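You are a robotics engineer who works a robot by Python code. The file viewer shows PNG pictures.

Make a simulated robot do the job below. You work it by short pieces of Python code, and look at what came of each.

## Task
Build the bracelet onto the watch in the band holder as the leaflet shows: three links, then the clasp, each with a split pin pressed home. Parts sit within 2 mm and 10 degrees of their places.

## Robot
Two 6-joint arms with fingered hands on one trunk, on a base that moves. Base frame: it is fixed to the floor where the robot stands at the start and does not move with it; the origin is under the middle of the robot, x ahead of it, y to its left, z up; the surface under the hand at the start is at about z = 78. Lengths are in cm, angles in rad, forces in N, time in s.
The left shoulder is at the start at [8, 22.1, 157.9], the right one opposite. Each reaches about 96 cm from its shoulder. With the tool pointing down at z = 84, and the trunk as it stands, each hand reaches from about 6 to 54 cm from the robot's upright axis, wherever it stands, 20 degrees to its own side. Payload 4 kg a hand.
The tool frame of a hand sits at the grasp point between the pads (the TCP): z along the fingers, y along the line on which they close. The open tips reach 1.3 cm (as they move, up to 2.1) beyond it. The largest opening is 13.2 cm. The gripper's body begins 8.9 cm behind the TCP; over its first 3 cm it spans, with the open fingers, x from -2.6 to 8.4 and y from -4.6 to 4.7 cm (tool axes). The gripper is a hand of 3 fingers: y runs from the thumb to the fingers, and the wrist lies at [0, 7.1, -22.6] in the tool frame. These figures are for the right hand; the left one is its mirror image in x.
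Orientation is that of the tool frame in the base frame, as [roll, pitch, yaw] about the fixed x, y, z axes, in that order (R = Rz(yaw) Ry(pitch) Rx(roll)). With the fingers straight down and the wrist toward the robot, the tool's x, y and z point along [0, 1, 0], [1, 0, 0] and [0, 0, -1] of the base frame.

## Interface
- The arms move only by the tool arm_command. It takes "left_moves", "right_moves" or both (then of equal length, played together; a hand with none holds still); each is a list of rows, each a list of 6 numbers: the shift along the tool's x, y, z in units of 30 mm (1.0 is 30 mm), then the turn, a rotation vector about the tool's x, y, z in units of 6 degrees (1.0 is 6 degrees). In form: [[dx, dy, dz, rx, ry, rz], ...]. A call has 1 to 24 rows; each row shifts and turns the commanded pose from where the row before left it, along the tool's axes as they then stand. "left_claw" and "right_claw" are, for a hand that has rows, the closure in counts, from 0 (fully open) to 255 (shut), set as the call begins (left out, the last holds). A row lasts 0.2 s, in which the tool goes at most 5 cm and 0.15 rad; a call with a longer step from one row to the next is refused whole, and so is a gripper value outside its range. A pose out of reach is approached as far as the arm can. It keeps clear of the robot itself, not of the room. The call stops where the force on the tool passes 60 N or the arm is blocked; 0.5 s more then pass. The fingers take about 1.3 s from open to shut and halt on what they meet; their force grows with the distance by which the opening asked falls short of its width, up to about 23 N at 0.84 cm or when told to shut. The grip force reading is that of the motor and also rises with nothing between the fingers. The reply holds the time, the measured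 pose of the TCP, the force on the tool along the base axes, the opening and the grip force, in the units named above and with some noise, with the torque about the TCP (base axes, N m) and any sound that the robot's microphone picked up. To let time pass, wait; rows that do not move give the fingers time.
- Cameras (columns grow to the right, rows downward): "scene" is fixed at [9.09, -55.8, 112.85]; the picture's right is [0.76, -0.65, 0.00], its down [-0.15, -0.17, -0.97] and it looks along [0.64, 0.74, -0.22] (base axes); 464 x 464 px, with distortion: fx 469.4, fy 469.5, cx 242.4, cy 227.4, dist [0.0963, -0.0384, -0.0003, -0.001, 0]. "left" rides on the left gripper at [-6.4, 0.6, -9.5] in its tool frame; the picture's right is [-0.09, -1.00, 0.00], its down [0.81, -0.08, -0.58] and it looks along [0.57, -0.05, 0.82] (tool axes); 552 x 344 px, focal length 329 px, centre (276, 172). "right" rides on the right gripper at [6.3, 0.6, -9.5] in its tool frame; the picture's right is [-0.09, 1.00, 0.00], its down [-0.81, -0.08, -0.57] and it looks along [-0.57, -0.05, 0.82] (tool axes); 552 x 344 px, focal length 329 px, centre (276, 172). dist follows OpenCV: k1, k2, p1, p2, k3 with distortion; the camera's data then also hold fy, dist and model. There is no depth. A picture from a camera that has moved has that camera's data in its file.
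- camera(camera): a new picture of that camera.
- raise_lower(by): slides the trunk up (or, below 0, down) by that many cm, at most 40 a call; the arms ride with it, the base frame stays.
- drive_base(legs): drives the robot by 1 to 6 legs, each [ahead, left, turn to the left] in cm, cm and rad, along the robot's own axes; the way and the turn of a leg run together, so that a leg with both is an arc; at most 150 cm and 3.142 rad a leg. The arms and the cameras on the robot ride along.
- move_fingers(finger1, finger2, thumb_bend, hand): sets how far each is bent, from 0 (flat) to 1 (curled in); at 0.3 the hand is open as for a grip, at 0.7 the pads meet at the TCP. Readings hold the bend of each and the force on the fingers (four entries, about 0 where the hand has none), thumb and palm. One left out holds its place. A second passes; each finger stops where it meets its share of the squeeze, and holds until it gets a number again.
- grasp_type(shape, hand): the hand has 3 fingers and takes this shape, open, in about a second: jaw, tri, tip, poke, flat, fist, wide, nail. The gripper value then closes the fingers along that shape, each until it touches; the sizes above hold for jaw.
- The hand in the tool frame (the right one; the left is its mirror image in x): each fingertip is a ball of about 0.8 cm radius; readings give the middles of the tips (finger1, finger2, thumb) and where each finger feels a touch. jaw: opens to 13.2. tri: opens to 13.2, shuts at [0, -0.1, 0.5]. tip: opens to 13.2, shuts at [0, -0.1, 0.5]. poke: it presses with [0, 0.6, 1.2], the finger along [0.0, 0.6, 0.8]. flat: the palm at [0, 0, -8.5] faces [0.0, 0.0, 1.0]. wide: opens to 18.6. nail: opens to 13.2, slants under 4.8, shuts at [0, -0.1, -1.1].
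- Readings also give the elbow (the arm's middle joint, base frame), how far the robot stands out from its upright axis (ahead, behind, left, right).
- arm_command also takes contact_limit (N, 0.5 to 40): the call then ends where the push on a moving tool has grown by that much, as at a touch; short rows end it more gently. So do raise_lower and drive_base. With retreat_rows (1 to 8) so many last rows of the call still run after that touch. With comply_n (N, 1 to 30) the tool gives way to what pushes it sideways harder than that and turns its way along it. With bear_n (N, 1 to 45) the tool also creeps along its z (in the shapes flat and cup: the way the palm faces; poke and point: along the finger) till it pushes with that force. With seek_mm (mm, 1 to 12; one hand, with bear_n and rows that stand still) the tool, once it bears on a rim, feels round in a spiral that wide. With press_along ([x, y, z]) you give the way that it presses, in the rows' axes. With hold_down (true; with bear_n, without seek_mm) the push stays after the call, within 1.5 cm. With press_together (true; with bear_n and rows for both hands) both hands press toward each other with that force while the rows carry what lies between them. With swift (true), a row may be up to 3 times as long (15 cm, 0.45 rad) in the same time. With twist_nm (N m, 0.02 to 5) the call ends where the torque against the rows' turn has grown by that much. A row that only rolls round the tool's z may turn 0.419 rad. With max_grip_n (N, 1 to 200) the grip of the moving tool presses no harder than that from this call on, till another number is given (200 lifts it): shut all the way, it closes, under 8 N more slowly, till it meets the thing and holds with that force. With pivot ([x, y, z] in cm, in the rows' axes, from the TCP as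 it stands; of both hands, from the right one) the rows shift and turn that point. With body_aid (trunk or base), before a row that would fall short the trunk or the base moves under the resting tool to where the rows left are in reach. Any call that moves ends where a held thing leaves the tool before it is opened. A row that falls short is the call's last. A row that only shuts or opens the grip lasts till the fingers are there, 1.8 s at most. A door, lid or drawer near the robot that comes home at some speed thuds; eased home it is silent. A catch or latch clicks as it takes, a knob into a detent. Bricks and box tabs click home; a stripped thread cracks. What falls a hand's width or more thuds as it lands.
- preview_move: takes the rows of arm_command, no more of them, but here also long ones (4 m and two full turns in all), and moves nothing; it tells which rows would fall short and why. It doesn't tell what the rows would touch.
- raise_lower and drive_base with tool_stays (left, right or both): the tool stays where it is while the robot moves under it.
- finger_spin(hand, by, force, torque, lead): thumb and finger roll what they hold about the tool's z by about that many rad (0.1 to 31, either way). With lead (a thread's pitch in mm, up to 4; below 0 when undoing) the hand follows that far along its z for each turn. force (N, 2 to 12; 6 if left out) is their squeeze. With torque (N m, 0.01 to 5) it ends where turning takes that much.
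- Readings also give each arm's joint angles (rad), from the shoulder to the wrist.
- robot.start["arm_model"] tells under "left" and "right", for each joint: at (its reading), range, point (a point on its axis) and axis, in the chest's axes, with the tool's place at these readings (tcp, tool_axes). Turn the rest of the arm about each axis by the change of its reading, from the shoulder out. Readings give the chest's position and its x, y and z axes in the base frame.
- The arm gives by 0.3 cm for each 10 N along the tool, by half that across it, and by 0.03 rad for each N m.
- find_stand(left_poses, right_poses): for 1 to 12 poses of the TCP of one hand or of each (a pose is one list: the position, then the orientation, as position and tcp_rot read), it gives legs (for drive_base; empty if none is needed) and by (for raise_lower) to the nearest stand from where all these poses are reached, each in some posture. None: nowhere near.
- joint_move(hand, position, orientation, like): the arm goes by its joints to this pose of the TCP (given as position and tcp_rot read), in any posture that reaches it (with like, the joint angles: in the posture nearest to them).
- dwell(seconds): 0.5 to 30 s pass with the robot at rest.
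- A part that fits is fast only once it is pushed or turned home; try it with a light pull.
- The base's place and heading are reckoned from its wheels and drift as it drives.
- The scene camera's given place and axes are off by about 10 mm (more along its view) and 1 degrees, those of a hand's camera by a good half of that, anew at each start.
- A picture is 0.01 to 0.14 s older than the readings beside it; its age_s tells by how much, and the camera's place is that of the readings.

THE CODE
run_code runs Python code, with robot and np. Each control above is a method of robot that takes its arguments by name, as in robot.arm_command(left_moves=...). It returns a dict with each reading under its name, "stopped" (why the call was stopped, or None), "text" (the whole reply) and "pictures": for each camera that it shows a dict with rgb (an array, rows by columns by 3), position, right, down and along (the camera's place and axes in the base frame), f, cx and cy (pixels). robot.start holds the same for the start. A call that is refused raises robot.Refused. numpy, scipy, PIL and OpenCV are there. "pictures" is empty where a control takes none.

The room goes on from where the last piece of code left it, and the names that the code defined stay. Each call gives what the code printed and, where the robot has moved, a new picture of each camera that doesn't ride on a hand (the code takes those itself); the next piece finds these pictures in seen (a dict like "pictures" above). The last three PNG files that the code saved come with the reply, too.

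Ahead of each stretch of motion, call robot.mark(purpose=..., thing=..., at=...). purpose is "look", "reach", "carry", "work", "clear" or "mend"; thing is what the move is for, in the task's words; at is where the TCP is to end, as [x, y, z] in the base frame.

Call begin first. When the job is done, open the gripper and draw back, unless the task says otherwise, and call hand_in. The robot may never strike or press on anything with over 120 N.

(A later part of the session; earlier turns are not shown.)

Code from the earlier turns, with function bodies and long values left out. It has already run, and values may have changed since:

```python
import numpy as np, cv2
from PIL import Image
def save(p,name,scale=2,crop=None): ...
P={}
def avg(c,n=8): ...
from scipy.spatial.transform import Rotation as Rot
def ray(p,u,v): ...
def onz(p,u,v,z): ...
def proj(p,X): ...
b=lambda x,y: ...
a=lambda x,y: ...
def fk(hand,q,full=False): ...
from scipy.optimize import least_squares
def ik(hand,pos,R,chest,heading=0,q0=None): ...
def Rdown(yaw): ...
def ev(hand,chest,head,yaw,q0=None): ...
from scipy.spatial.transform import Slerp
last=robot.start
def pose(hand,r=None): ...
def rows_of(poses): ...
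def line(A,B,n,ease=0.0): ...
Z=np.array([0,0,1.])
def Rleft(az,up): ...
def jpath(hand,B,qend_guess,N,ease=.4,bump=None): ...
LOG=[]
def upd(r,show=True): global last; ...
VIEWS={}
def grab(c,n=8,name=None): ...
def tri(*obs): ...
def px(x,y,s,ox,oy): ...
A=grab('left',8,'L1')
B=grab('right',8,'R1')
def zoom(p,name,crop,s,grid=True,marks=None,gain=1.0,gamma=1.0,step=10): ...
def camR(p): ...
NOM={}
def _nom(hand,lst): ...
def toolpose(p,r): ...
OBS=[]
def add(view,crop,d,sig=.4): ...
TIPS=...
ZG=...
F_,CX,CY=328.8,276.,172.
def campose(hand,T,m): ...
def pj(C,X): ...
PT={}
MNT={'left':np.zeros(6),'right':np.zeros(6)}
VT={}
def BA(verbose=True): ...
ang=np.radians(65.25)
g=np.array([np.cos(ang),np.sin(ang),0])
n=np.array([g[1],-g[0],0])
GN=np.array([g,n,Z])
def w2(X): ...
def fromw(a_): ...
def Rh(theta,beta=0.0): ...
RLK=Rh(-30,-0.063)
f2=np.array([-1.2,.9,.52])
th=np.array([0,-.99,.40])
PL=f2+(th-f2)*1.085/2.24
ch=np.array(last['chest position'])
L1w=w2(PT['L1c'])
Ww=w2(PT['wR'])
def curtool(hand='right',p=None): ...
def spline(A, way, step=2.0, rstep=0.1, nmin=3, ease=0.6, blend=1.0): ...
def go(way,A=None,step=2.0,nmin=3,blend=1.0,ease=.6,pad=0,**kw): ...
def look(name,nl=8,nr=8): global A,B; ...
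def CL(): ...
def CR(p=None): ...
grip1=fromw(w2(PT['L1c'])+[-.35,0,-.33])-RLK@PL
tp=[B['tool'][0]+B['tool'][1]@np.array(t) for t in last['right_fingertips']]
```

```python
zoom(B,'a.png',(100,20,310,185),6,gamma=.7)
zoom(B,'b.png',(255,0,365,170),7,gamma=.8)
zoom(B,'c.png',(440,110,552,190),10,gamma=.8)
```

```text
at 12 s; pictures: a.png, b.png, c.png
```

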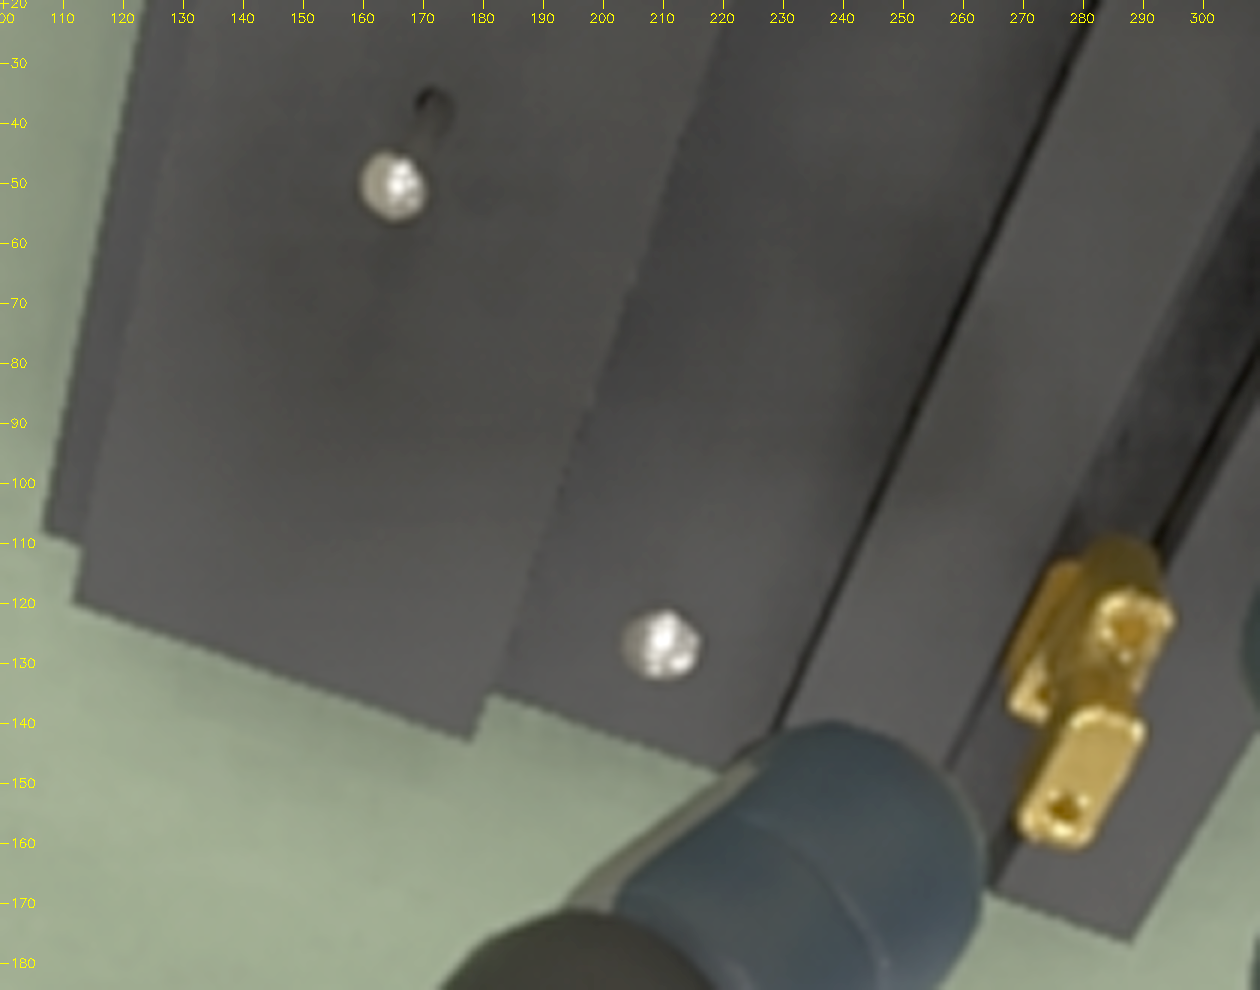

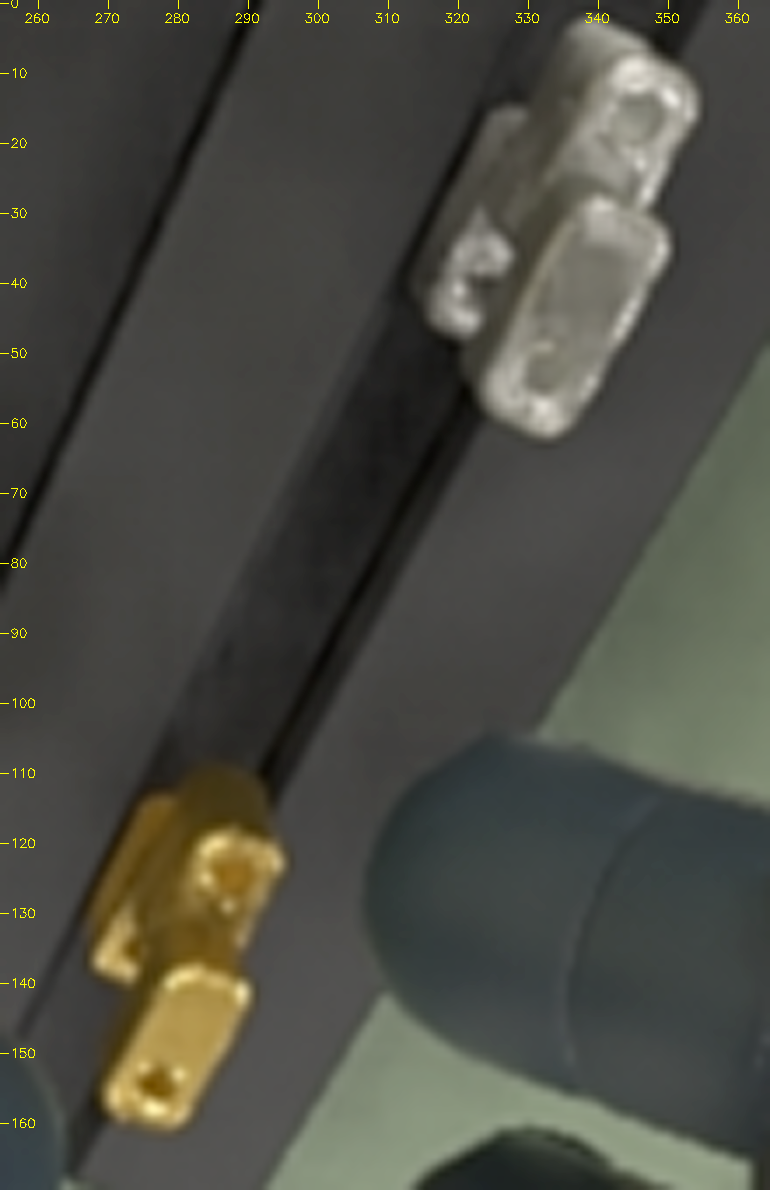

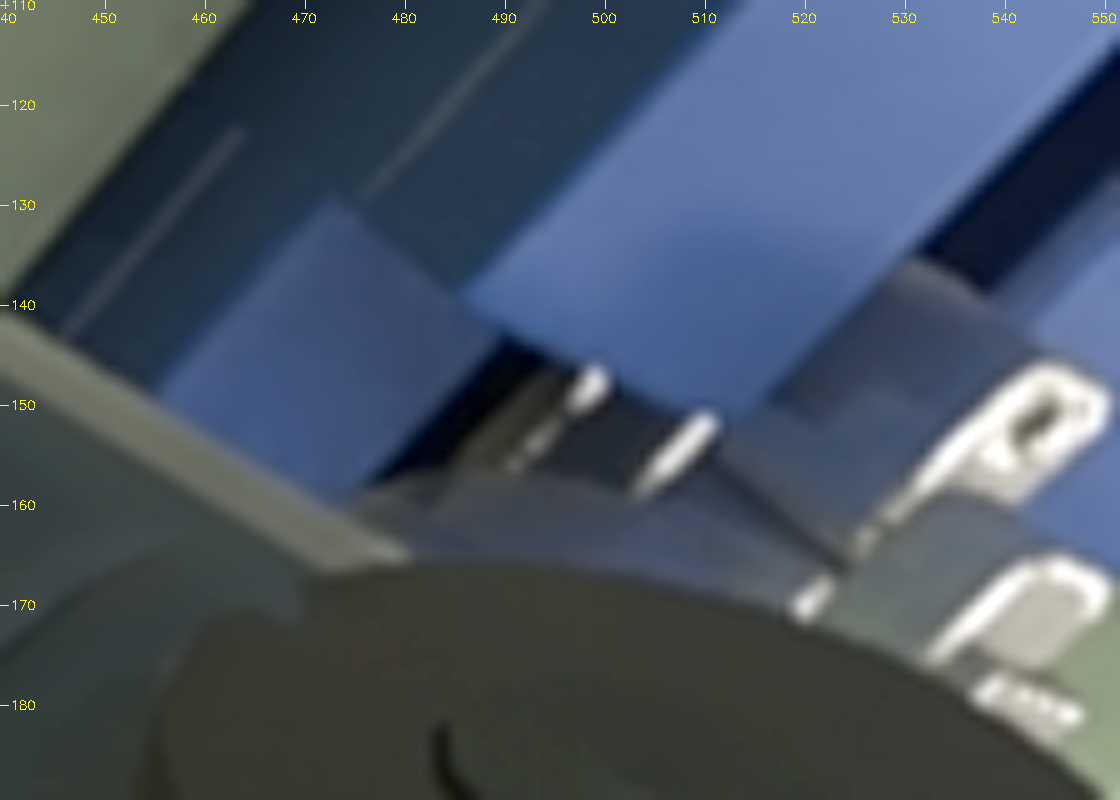

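```python
add('R2',(100,20,6),dict(p1=(393,186),p1b=(434,107),tsL=(661,645),lbL=(72,603),lfL=(471,743),trTL=(1132,944),L1c=(1066,810),L1t=(1127,632)))
add('R2',(440,110,10),dict(wR=(1036,420),hnB2=(463,301)))
add('R2',(255,0,7),dict(L2c=(545,365),L2t=(637,120)),.7)
add('R1',(170,0,8),dict(L2c=(912,38)),.7)
add('L0',(130,155,5),dict(hnB2=(511,827),L2t=(614,492)),.7)
add('L1',(170,75,10),dict(L2c=(778,278),L2t=(910,358)),.7)
ZG[5].append('hnB2'); ZG.append(['L1c','L2c']); ZG.append(['L1t','L2t'])
TIPS+=[('right',np.array(t),np.array(uv),1.2) for t,uv in zip([[1.2,1.57,.5],[-1.2,1.57,.5],[0,-1.66,.37]],[(330.0,127.5),(328.8,183.0),(240.5,164.0)])]
XO=[('L1','R2',np.array([-1.2,1.57,.5]),np.array([202.,79.2]),np.array([.7,1.5])),('L1','R2',np.array([1.2,1.57,.5]),np.array([227.8,77.2]),np.array([.7,1.5]))]
def BA(verbose=True):
    vs=sorted({o[0] for o in OBS}); ks=sorted({o[1] for o in OBS})
    for k in ks:
        if k not in PT:
            ob=[(VIEWS[v],uv) for v,kk,uv,s in OBS if kk==k]
            PT[k]=tri(*ob)[0] if len(ob)>1 else onz(ob[0][0],*ob[0][1],82)
    x0=np.r_[MNT['left'],MNT['right'],np.zeros(6*len(vs)),np.ravel([PT[k] for k in ks])]
    def un(x):
        M={'left':x[:6],'right':x[6:12]}; D=x[12:12+6*len(vs)].reshape(-1,6); X=dict(zip(ks,x[12+6*len(vs):].reshape(-1,3)))
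        T={v:(VIEWS[v]['tool'][0]+d[:3],Rot.from_rotvec(d[3:]).as_matrix()@VIEWS[v]['tool'][1]) for v,d in zip(vs,D)}
        return M,D,X,T
    def f(x):
        M,D,X,T=un(x); C={v:campose(VIEWS[v]['cam'],T[v],M[VIEWS[v]['cam']]) for v in vs}
        res=[(pj(C[v],X[k])-uv)/s for v,k,uv,s in OBS]
        res+=[(pj(campose(h,(np.zeros(3),np.eye(3)),M[h]),t)-uv)/s for h,t,uv,s in TIPS]
        res+=[(pj(C[l],T[r][0]+T[r][1]@t)-uv)/s for l,r,t,uv,s in XO]
        res+=[(D/np.array([.04]*3+[.0008]*3)).ravel()]+[M[h]/np.array([.35]*3+[.007]*3) for h in M]
        for G in ZG:
            z=np.array([X[k][2] for k in G if k in X]); res.append((z-z.mean())/.015)
        res+=[(X[k]-PT[k])/30 for k in ks]
        return np.concatenate(res)
    s=least_squares(f,x0,loss='soft_l1',f_scale=2,x_scale='jac'); M,D,X,T=un(s.x)
    MNT.update(M); PT.update(X); VT.update(T)
    if verbose:
        cov=np.linalg.inv(s.jac.T@s.jac); sd=np.sqrt(np.diag(cov))
        print('cost',s.cost,len(s.fun)); print(M['left'].round(4),sd[:6].round(4)); print(M['right'].round(4),sd[6:12].round(4))
        for (v,k,uv,sg),e in zip(OBS,s.fun[:2*len(OBS)].reshape(-1,2)):
            if abs(e).max()>2.2: print('  out',v,k,(e*sg).round(1))
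        print('tips',s.fun[2*len(OBS):2*len(OBS)+2*len(TIPS)+2*len(XO)].round(1)); print(dict(zip(vs,D[:,:3].round(2).tolist())))
BA()
for k in ['L1c','L1t','L2c','L2t','wL','wR','crown','hsBL','hsFL','hsBR','hnB2','p1','p1b','p2','p3','p4','trTL','trTR','lfL','lfR']: print(k,w2(PT[k]).round(2))
print(w2(VT['R2'][0]+VT['R2'][1]@PL))
```

```text
cost 50.363160140741435 395
[-0.1333 -0.0263 -0.6594 -0.0046  0.0044  0.0166] [0.0957 0.1482 0.1127 0.0026 0.0044 0.0029]
[ 0.1331 -0.4164  0.1065 -0.003   0.0088 -0.0093] [0.0492 0.0458 0.0577 0.0023 0.0036 0.004 ]
  out R0 hnB [0.7 1.1]
  out R1 crown [0.1 0.9]
tips [ 0.8 -1.7  0.4 -0.2 -0.8  0.5  0.1 -0.9  0.3  0.1 -0.8  0.4 -2.  -0.4 -0.4  0. ]
{'L0': [0.01, 0.0, 0.01], 'L1': [-0.01, -0.0, -0.01], 'R0': [0.0, 0.01, -0.01], 'R1': [0.02, 0.01, 0.01], 'R2': [-0.02, -0.03, -0.0]}
L1c [26.05 60.51 81.24]
L1t [24.86 60.53 80.6 ]
L2c [21.34 60.52 81.23]
L2t [20.17 60.53 80.6 ]
wL [27.75 49.52 81.33]
wR [21.13 49.55 81.34]
crown [24.43 49.55 83.31]
hsBL [28.65 50.9  80.62]
hsFL [28.63 48.13 80.63]
hsBR [ 8.61 50.9  80.63]
hnB2 [21.88 51.71 80.53]
p1 [23.74 65.93 81.2 ]
p1b [23.68 66.03 79.62]
p2 [18.72 65.86 81.2 ]
p3 [13.74 65.91 81.2 ]
p4 [ 8.75 65.85 81.2 ]
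trTL [28.12 58.74 79.26]
trTR [ 4.19 58.76 79.25]
lfL [28.14 64.52 79.62]
lfR [ 4.21 64.55 79.62]
[25.51511703 60.52652227 83.38162418]
at 12 s; pictures: none, as the robot has not moved
```

```python
T0=VT['R2']; grip1=fromw([26.05-.34,60.515,81.24-.33])-RLK@PL
robot.mark(purpose='reach',thing='first gold link',at=[float(x) for x in grip1])
go([(grip1,RLK)],A=T0,step=.6,contact_limit=4)
r=upd(robot.arm_command(right_moves=[[0.]*6],right_claw=255,max_grip_n=10))
print('\n'.join(l for l in r['text'].split('\n') if not l.startswith('left')))
look('3')
def tipmarks(C,T=None):
    T=T or B['tool']; tp=[T[0]+T[1]@np.array(t) for t in last['right_fingertips']]
    return [(*pj(C,X),r_*F_/((X-C[0])@C[1][:,2])) for X,r_ in zip(tp,(.8,.8,.88))]
zoom(A,'a.png',(160,60,270,140),11,gamma=.7,marks=tipmarks(CL()))
zoom(B,'b.png',(200,80,380,230),7,gamma=.7,marks=tipmarks(CR())+[pj(CR(),PT[k]) for k in ['L1c','L1t']])
```

```text
t 13.4 stop None R [65.73, -2.62, 81.49] [3.074, 0.004, -1.473] F [-0.5, 0.2, -0.2] w 1.59 grip 0.1
t 14.8 stop None R [65.7, -2.61, 81.44] [3.074, 0.004, -1.473] F [-0.2, 0.3, 0.3] w 0.01 grip 10.3
clock: 14.8
right_position: [65.7, -2.61, 81.44]
right_tcp_rot: [3.074, 0.004, -1.473]
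right_ft_force: [-0.2, 0.3, 0.3]
right_mean force: [-0.17, 0.2, 0.25]
right_wrist_torque: [0.02, -0.03, 0.0]
right_width: 0.01
right_grip_force: 10.3
right_shape: tip
right_bend: [0.73, 0.7, 0.72]
right_finger forces: [0.0, 6.1, 0.0, 0.0, 7.5, 0.0]
right_fingertips: [[1.24, 0.16, 0.32], [-1.19, 0.75, 0.5], [0.06, -0.71, 0.31]]
right_touch: [-, [-0.79, 0.23, 0.48], [-0.13, -0.09, 0.45]]
right_joint angles: [-0.347, 0.503, 0.0, 1.021, -0.182, -0.913, -2.826]
right_elbow: [28.01, -14.82, 110.14]
right joints allow a turn about the tool's z of: [1.222, 0.0]
trunk travel left (down, up): [-66.2, 17.8]
robot x, y, heading: [0.22, -0.27, -0.002]
stands out: [71.5, 29.0, 30.9, 31.2]
chest position: [0.3, 0.02, 140.98]
chest axes: [[1.0, 0.0, -0.0021], [0.0, 1.0, -0.0004], [0.0021, 0.0004, 1.0]]
tool [25.17 60.84 81.39] tips [[1.24, 0.16, 0.32], [-1.19, 0.75, 0.5], [0.06, -0.71, 0.31]]
at 15 s; pictures: scene, a.png, b.png
```

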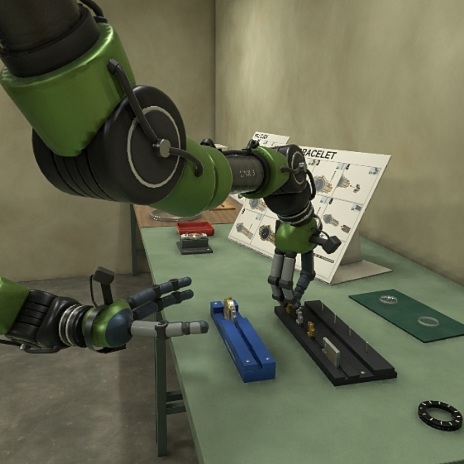

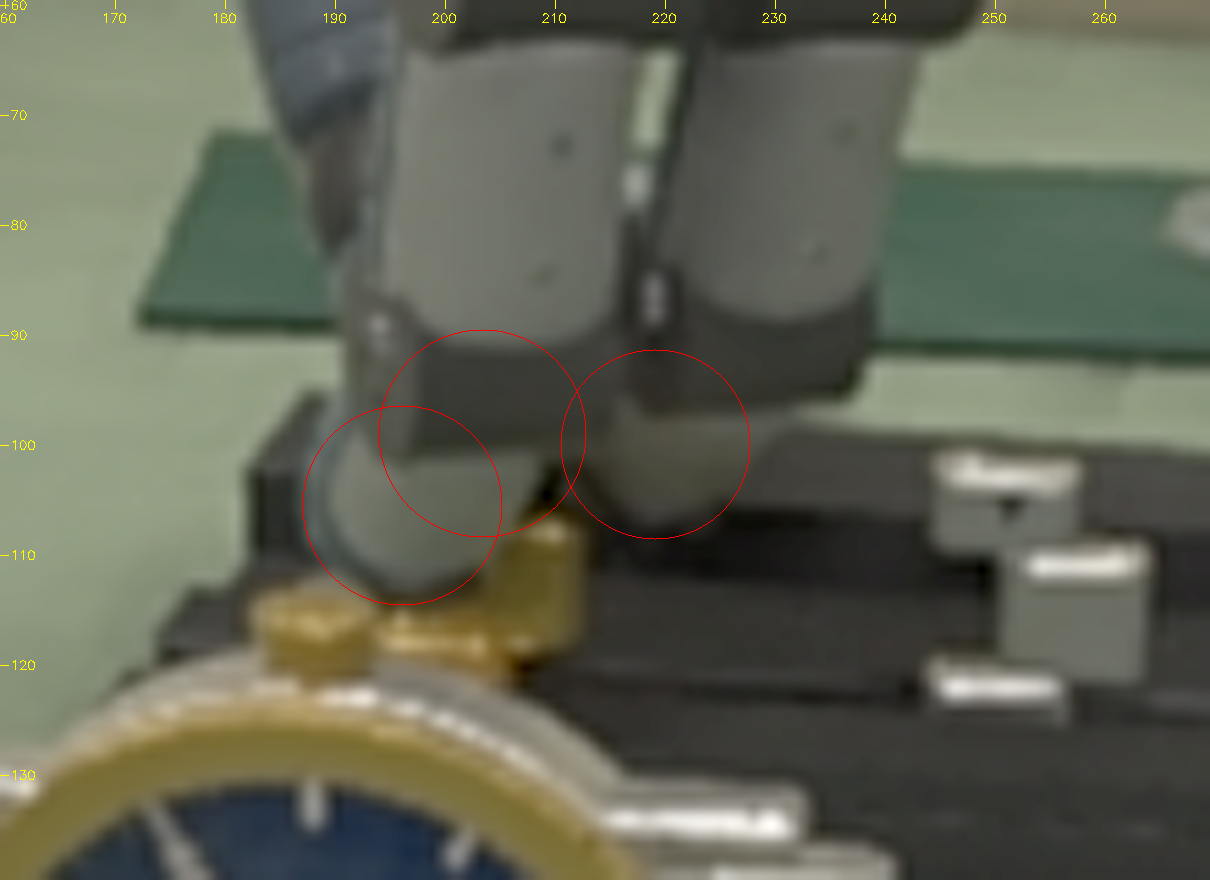

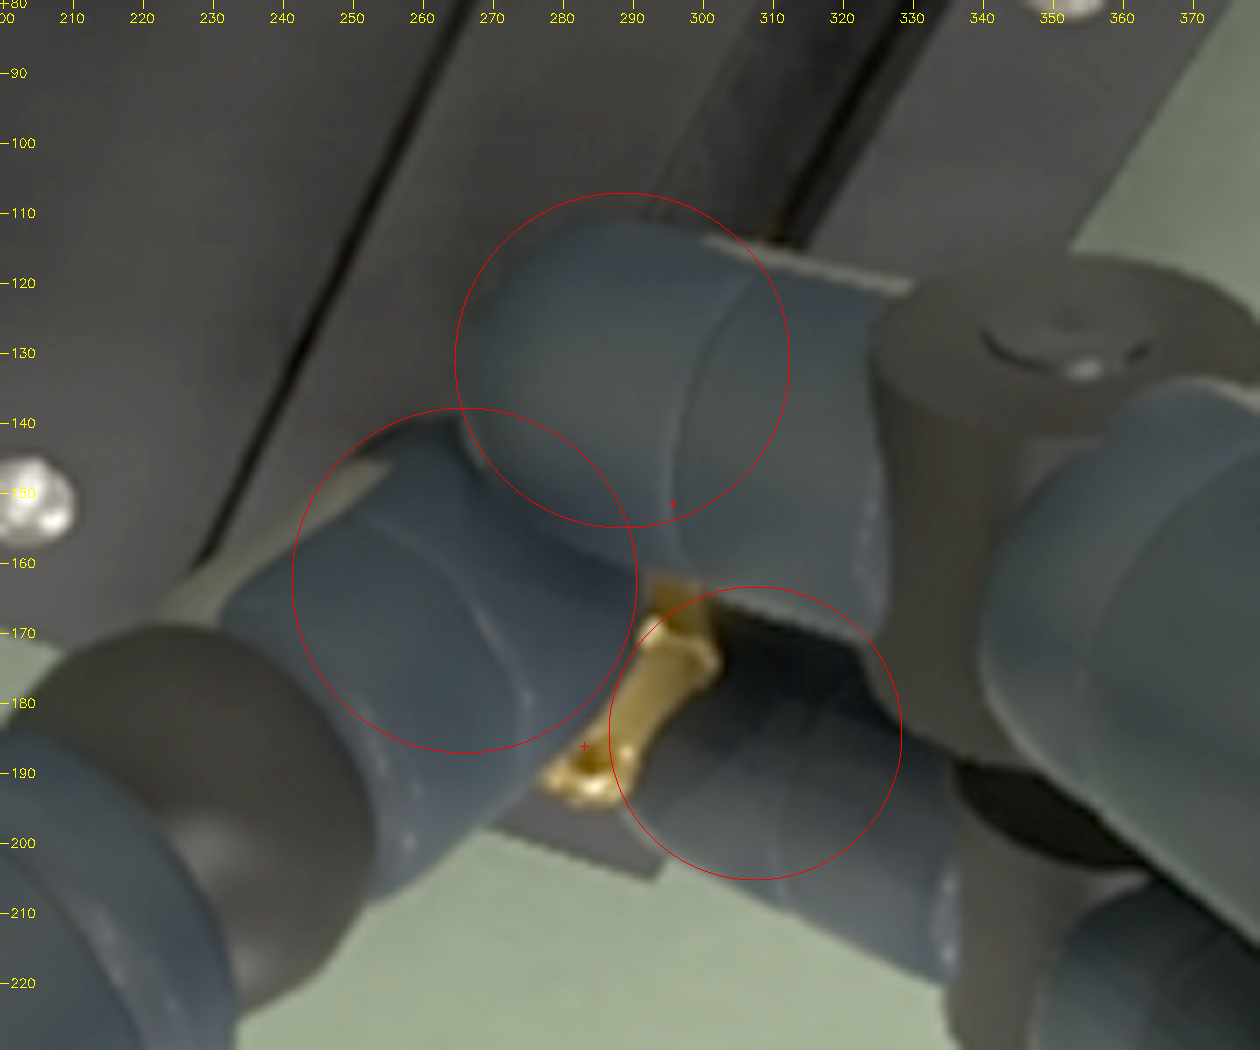

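```python
def cray(C,uv):
    d=C[1]@np.array([(uv[0]-CX)/F_,(uv[1]-CY)/F_,1]); return C[0],d/np.linalg.norm(d)
def conz(C,uv,z):
    o,d=cray(C,uv); return o+d*(z-o[2])/d[2]
def conn(C,uv,nv):
    o,d=cray(C,uv); return o+d*(nv-o@n)/(d@n)
def ctri(*obs):
    M=np.zeros((3,3)); b_=np.zeros(3); rs=[cray(C,uv) for C,uv in obs]
    for o,d in rs:
        Q=np.eye(3)-np.outer(d,d); M+=Q; b_+=Q@o
    X=np.linalg.solve(M,b_); return X,[round(float(np.linalg.norm(np.cross(X-o,d))),2) for o,d in rs]
T=B['tool']; H=conz(CR(),(283.8,188.5),81.24); print(w2(H)); hole_t=T[1].T@(H-T[0]); print(hole_t)
tgt=fromw([21.13-1.1,49.55,83.45])-RLK@hole_t
robot.mark(purpose='carry',thing='first gold link',at=[float(x) for x in tgt])
up=T[0]+Z*2.8
r=go([(up,RLK),(tgt+Z*.55,RLK),(tgt,RLK)],A=T,step=.9,blend=1.6)
print(r['right_finger forces'],r['right_touch'])
look('4')
zoom(A,'a.png',(200,90,320,190),10,gamma=.7,marks=[pj(CL(),PT[k]) for k in ['wR','crown','hnB2']]+[pj(CL(),B['tool'][0]+B['tool'][1]@hole_t)])
zoom(B,'b.png',(150,0,420,300),4,gamma=.7,step=20,marks=[pj(CR(),PT[k]) for k in ['wR','crown','hnB2']]+[pj(CR(),B['tool'][0]+B['tool'][1]@hole_t)])
```

```text
[26.13694635 60.42898698 81.24      ]
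[-1.04172202 -0.14554117  0.14595177]
t 19.3 stop None R [53.36, -3.61, 83.66] [3.081, -0.001, -1.479] F [-0.7, 0.1, -1.2] w 0.01 grip 10.4
[0.0, 8.0, 0.0, 0.1, 9.7, 0.1] [None, [-0.8, 0.24, 0.48], [-0.24, -0.18, 0.36]]
tool [19.13 50.01 83.64] tips [[1.17, 0.11, 0.28], [-1.18, 0.56, 0.52], [0.06, -0.71, 0.31]]
at 19 s; pictures: scene, a.png, b.png
```

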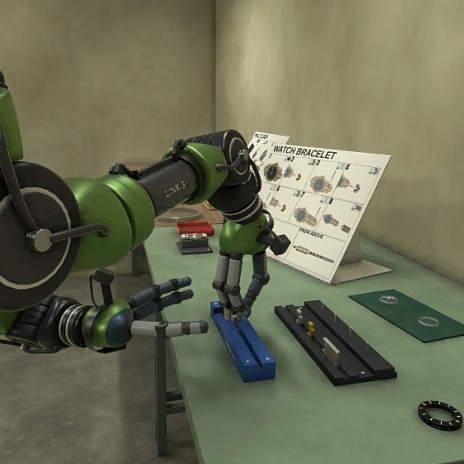

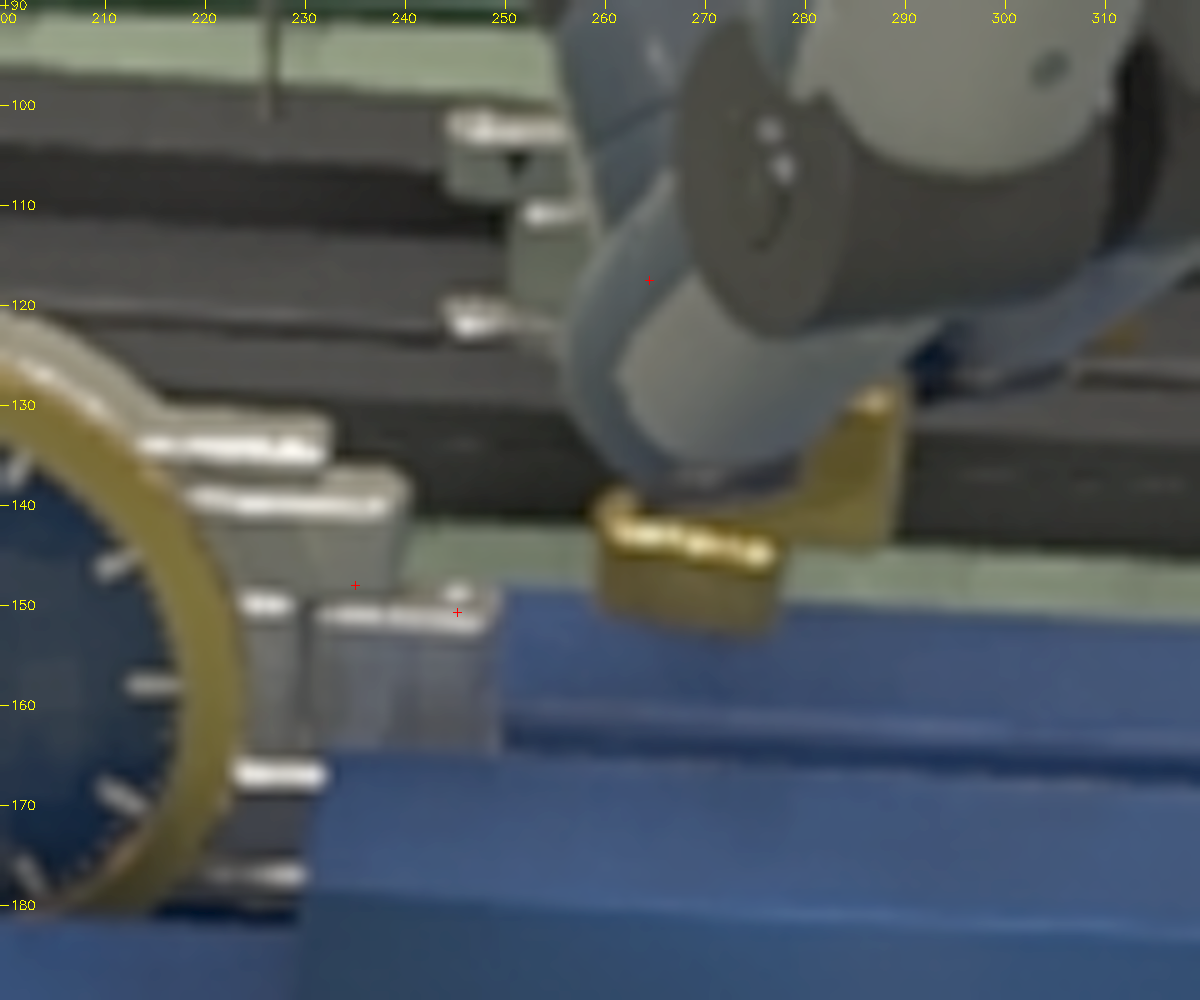

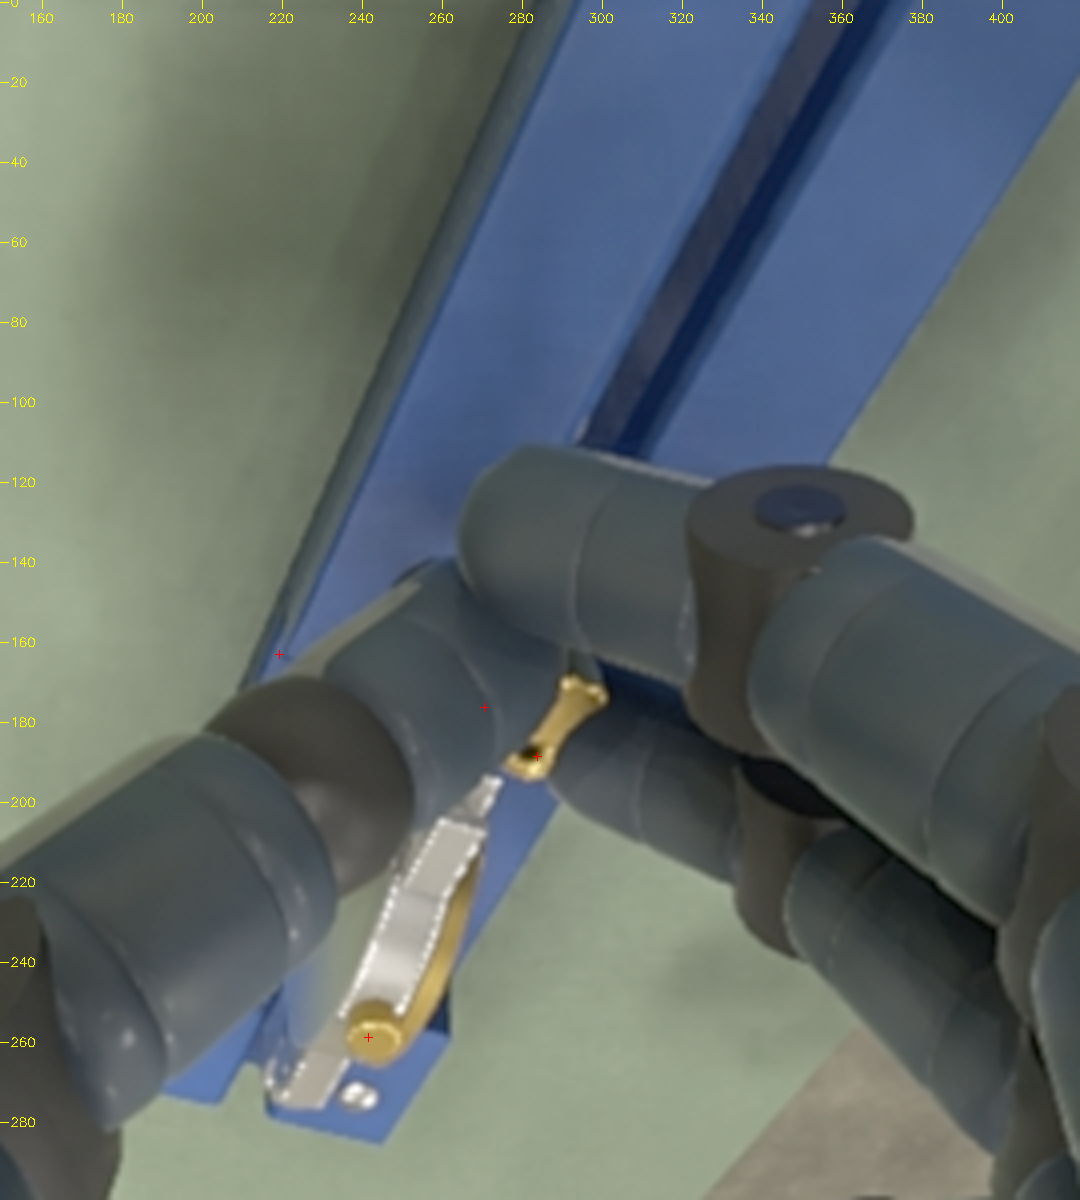

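```python
REF=VIEWS['L1']
def leftcam(p=None,verbose=False):
    p=p or A
    g0=cv2.cvtColor(REF['rgb'],cv2.COLOR_RGB2GRAY); g1=cv2.cvtColor(p['rgb'],cv2.COLOR_RGB2GRAY)
    C0=CL()
    # static patches with rough plane (n value or z value)
    pts=[((188,158),'n',48.9),((163,156),'n',48.9),((188,134),'n',48.9),((190,179),'n',48.9),((203,174),'n',48.9),((168,143),'n',48.9),((110,166),'z',80.6),((430,162),'z',80.6),((305,209),'n',47.35),((330,210),'n',47.35),((355,211),'n',47.35),((380,212),'n',47.35),((231,180),'n',47.35),((136,175),'n',47.35),
         ((172,89),'z',78.2),((315,94),'z',78.2),((210,78),'z',78.3),((276,80),'z',78.3),((431,148),'z',78.5),((465,122),'z',78.4),((118,85),'z',78.2),((60,48),'n',78),((20,11),'n',80),((410,75),'z',78.1)]
    p0=np.float32([q[0] for q in pts]).reshape(-1,1,2)
    p1,st,err=cv2.calcOpticalFlowPyrLK(g0,g1,p0,None,winSize=(17,17),maxLevel=1,criteria=(3,50,.001))
    X=np.array([conz(C0,q[0],q[2]) if q[1]=='z' else conn(C0,q[0],q[2]) for q in pts]); ok=(st.ravel()==1)&(err.ravel()<9)
    u=p1.reshape(-1,2)
    def cam(x): return C0[0]+x[:3],Rot.from_rotvec(x[3:]).as_matrix()@C0[1]
    s=least_squares(lambda x:np.r_[((pj(cam(x),X[ok])-u[ok])/.15).ravel(),x[:3]/.1,x[3:]/.002],np.zeros(6),loss='cauchy',f_scale=1.5)
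    if verbose: print(ok.sum(),s.x.round(4),np.median(np.abs(s.fun[:-6]))*.15)
    p['C']=cam(s.x); return p['C']
Cl=leftcam(verbose=True)
zoom(A,'a.png',(245,110,305,172),16,gamma=.7,step=5,marks=[pj(Cl,PT[k]) for k in ['wR']])
zoom(B,'b.png',(255,155,315,215),16,gamma=.7,step=5)
zoom(B,'c.png',(205,235,275,295),14,gamma=.8,step=5)
```

```text
21 [ 0.0195 -0.0191 -0.0557  0.      0.0003  0.0004] 0.04966431532654525
at 19 s; pictures: a.png, b.png, c.png
```

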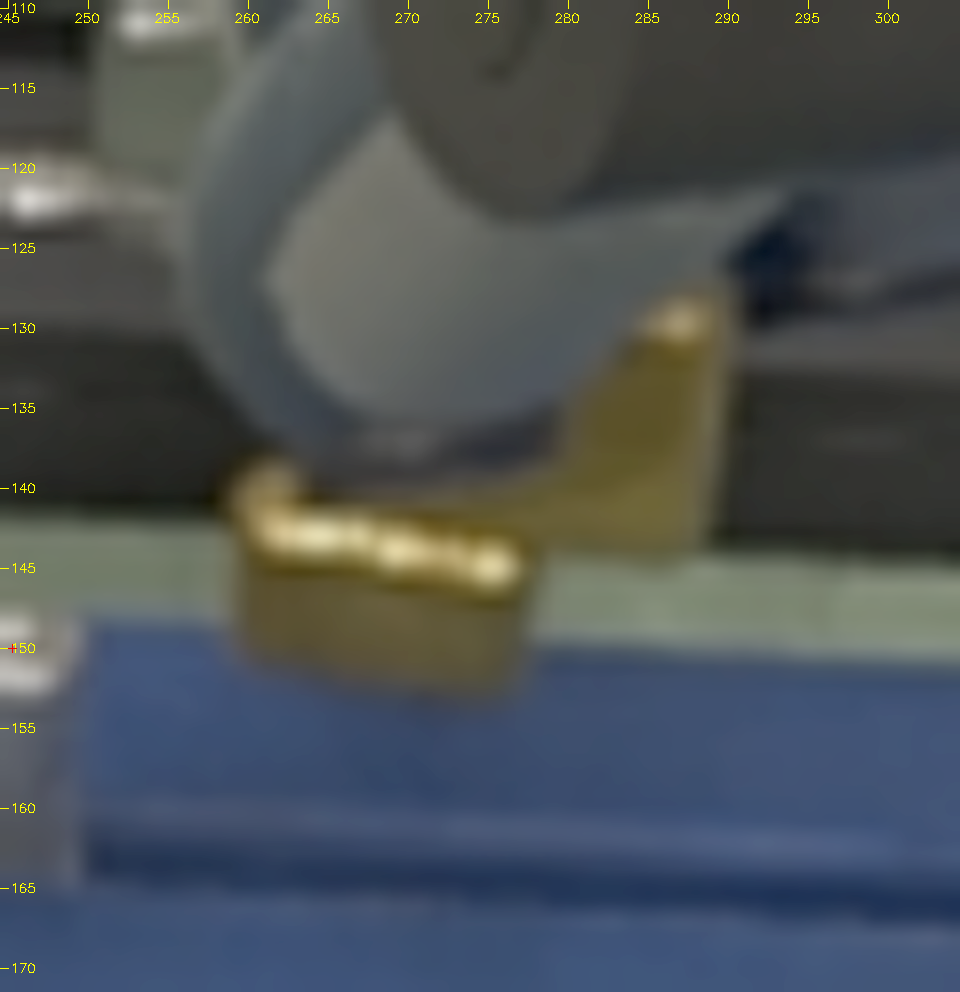

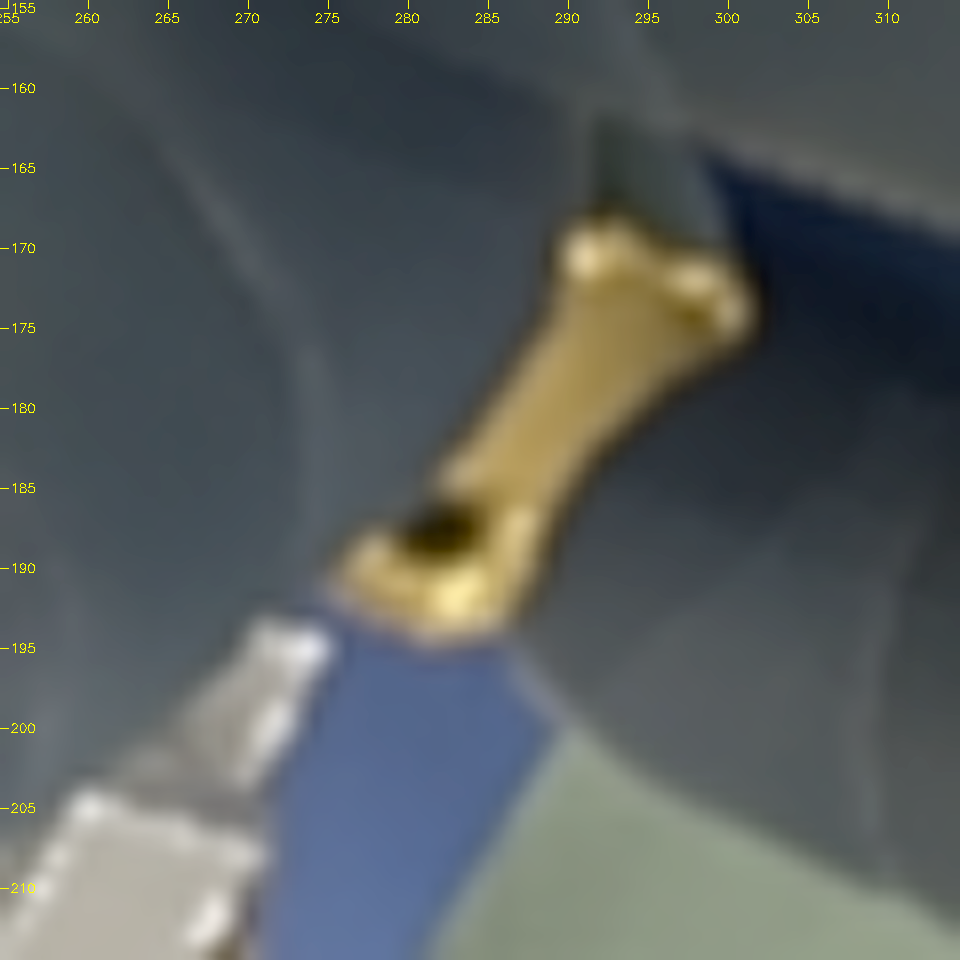

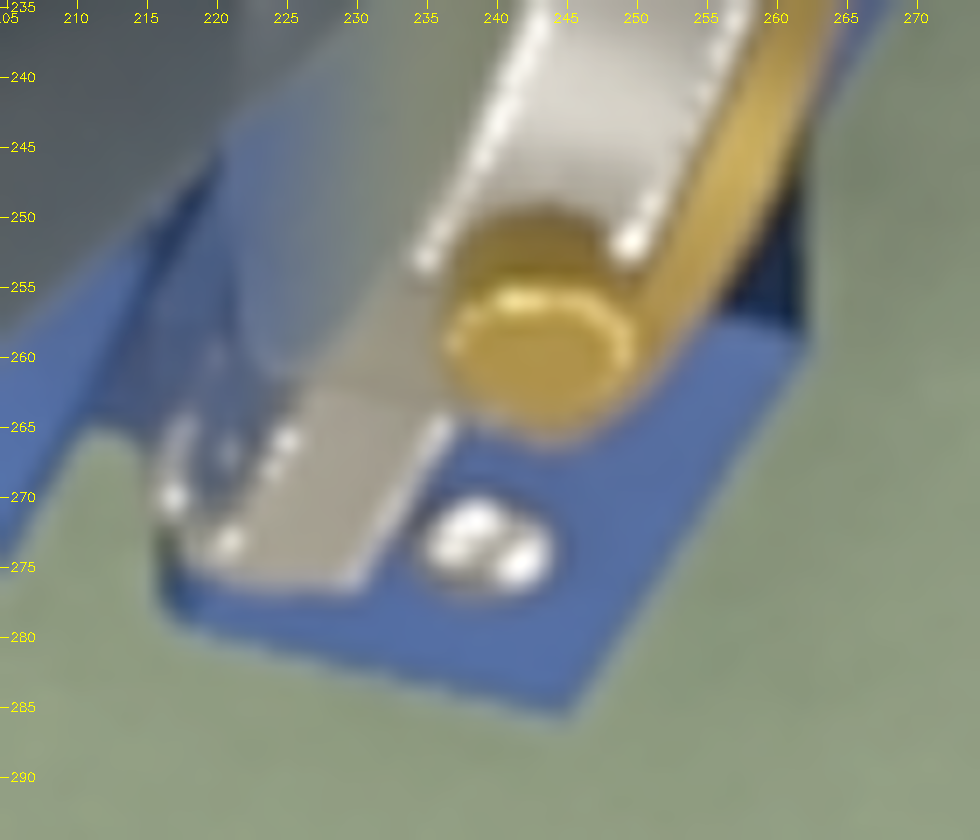

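```python
add('R4',(205,235,14),dict(crown=(540,355),hsFL=(487,548),hFL=(568,717),hnF=(808,343)))
add('R4',(150,0,4),dict(hnB2=(287,660)),.7)
BA()
for k in ['L1c','L1t','L2c','L2t','wL','wR','crown','hsBL','hsFL','hsBR','hnB2','hnF','hFL','hBL','p1','p1b']: print(k,w2(PT[k]).round(2))
def box(a0,a1,t,c0,c1):
    V=np.array([[a_,b_,c_] for a_ in(a0,a1) for b_ in(-t,t) for c_ in(c0,c1)])
    return [(V[i],V[j]) for i in range(8) for j in range(i) if bin(i^j).count('1')==1]
LINK=box(-.92,.25,.25,-.6,0)+box(-1.45,-.3,.25,-1.6,-.62)+box(-.92,.25,.25,-2.2,-1.62)
def wire(p,name,crop,s,C,segs,gamma=.7,marks=None,step=5):
    im=zoom(p,None,crop,s,gamma=gamma,marks=marks,step=step)
    for a_,b_ in segs:
        q=[(pj(C,X)-crop[:2]+.5)*s for X in (a_,b_)]
        cv2.line(im,tuple((q[0]*16).astype(int)),tuple((q[1]*16).astype(int)),(255,0,0),1,cv2.LINE_AA,4)
    if name: Image.fromarray(im).save(name)
    return im
def place(segs,o,R=np.eye(3)): return [(o+GN.T@(R@a_),o+GN.T@(R@b_)) for a_,b_ in segs]
C2=campose('right',VT['R2'],MNT['right'])
def side(ims,name): 
    h=max(i.shape[0] for i in ims); Image.fromarray(np.hstack([np.pad(i,((0,h-i.shape[0]),(0,6),(0,0))) for i in ims])).save(name)
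side([wire(VIEWS['R2'],None,(305,0,360,70),12,C2,place(LINK,PT['L2c'])),wire(VIEWS['R2'],None,(260,100,305,170),12,C2,place(LINK,PT['L1c']))],'a.png')
wire(VIEWS['L1'],'b.png',(185,90,275,135),16,CL(),place(LINK,PT['L2c'])+place(LINK,PT['L1c']))
wire(VIEWS['L1'],'c.png',(210,125,275,185),16,CL(),place(LINK,PT['wR']+Z*.62)+place(LINK,PT['wR']+Z*.62+1.2*g))
```

```text
cost 53.403462257737154 411
[-0.149   0.0644 -0.7307 -0.0046  0.0073  0.0185] [0.0929 0.1184 0.0979 0.0024 0.0036 0.0026]
[ 0.1535 -0.4037  0.0903 -0.0035  0.0076 -0.0064] [0.0451 0.0425 0.0544 0.002  0.0033 0.003 ]
  out R0 hnB [0.8 1.1]
  out R1 crown [0.3 0.9]
tips [ 0.6 -1.7  0.4 -0.3 -0.6  0.7 -0.1 -0.9  0.3 -0.  -0.6  0.6 -1.9 -0.4 -0.5  0. ]
{'L0': [0.01, 0.0, 0.02], 'L1': [-0.01, -0.0, -0.02], 'R0': [0.0, 0.01, -0.0], 'R1': [0.02, 0.02, 0.01], 'R2': [-0.04, -0.02, -0.0], 'R4': [0.02, -0.02, -0.01]}
L1c [26.05 60.49 81.24]
L1t [24.86 60.51 80.6 ]
L2c [21.34 60.49 81.24]
L2t [20.16 60.49 80.6 ]
wL [27.79 49.5  81.33]
wR [21.16 49.49 81.34]
crown [24.47 49.5  83.32]
hsBL [28.69 50.88 80.61]
hsFL [28.67 48.1  80.62]
hsBR [ 8.63 50.81 80.62]
hnB2 [21.91 51.65 80.53]
hnF [27.05 47.33 80.54]
hFL [29.68 47.3  80.54]
hBL [29.68 51.69 80.54]
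p1 [23.72 65.91 81.19]
p1b [23.66 66.02 79.61]
at 19 s; pictures: a.png, b.png, c.png
```

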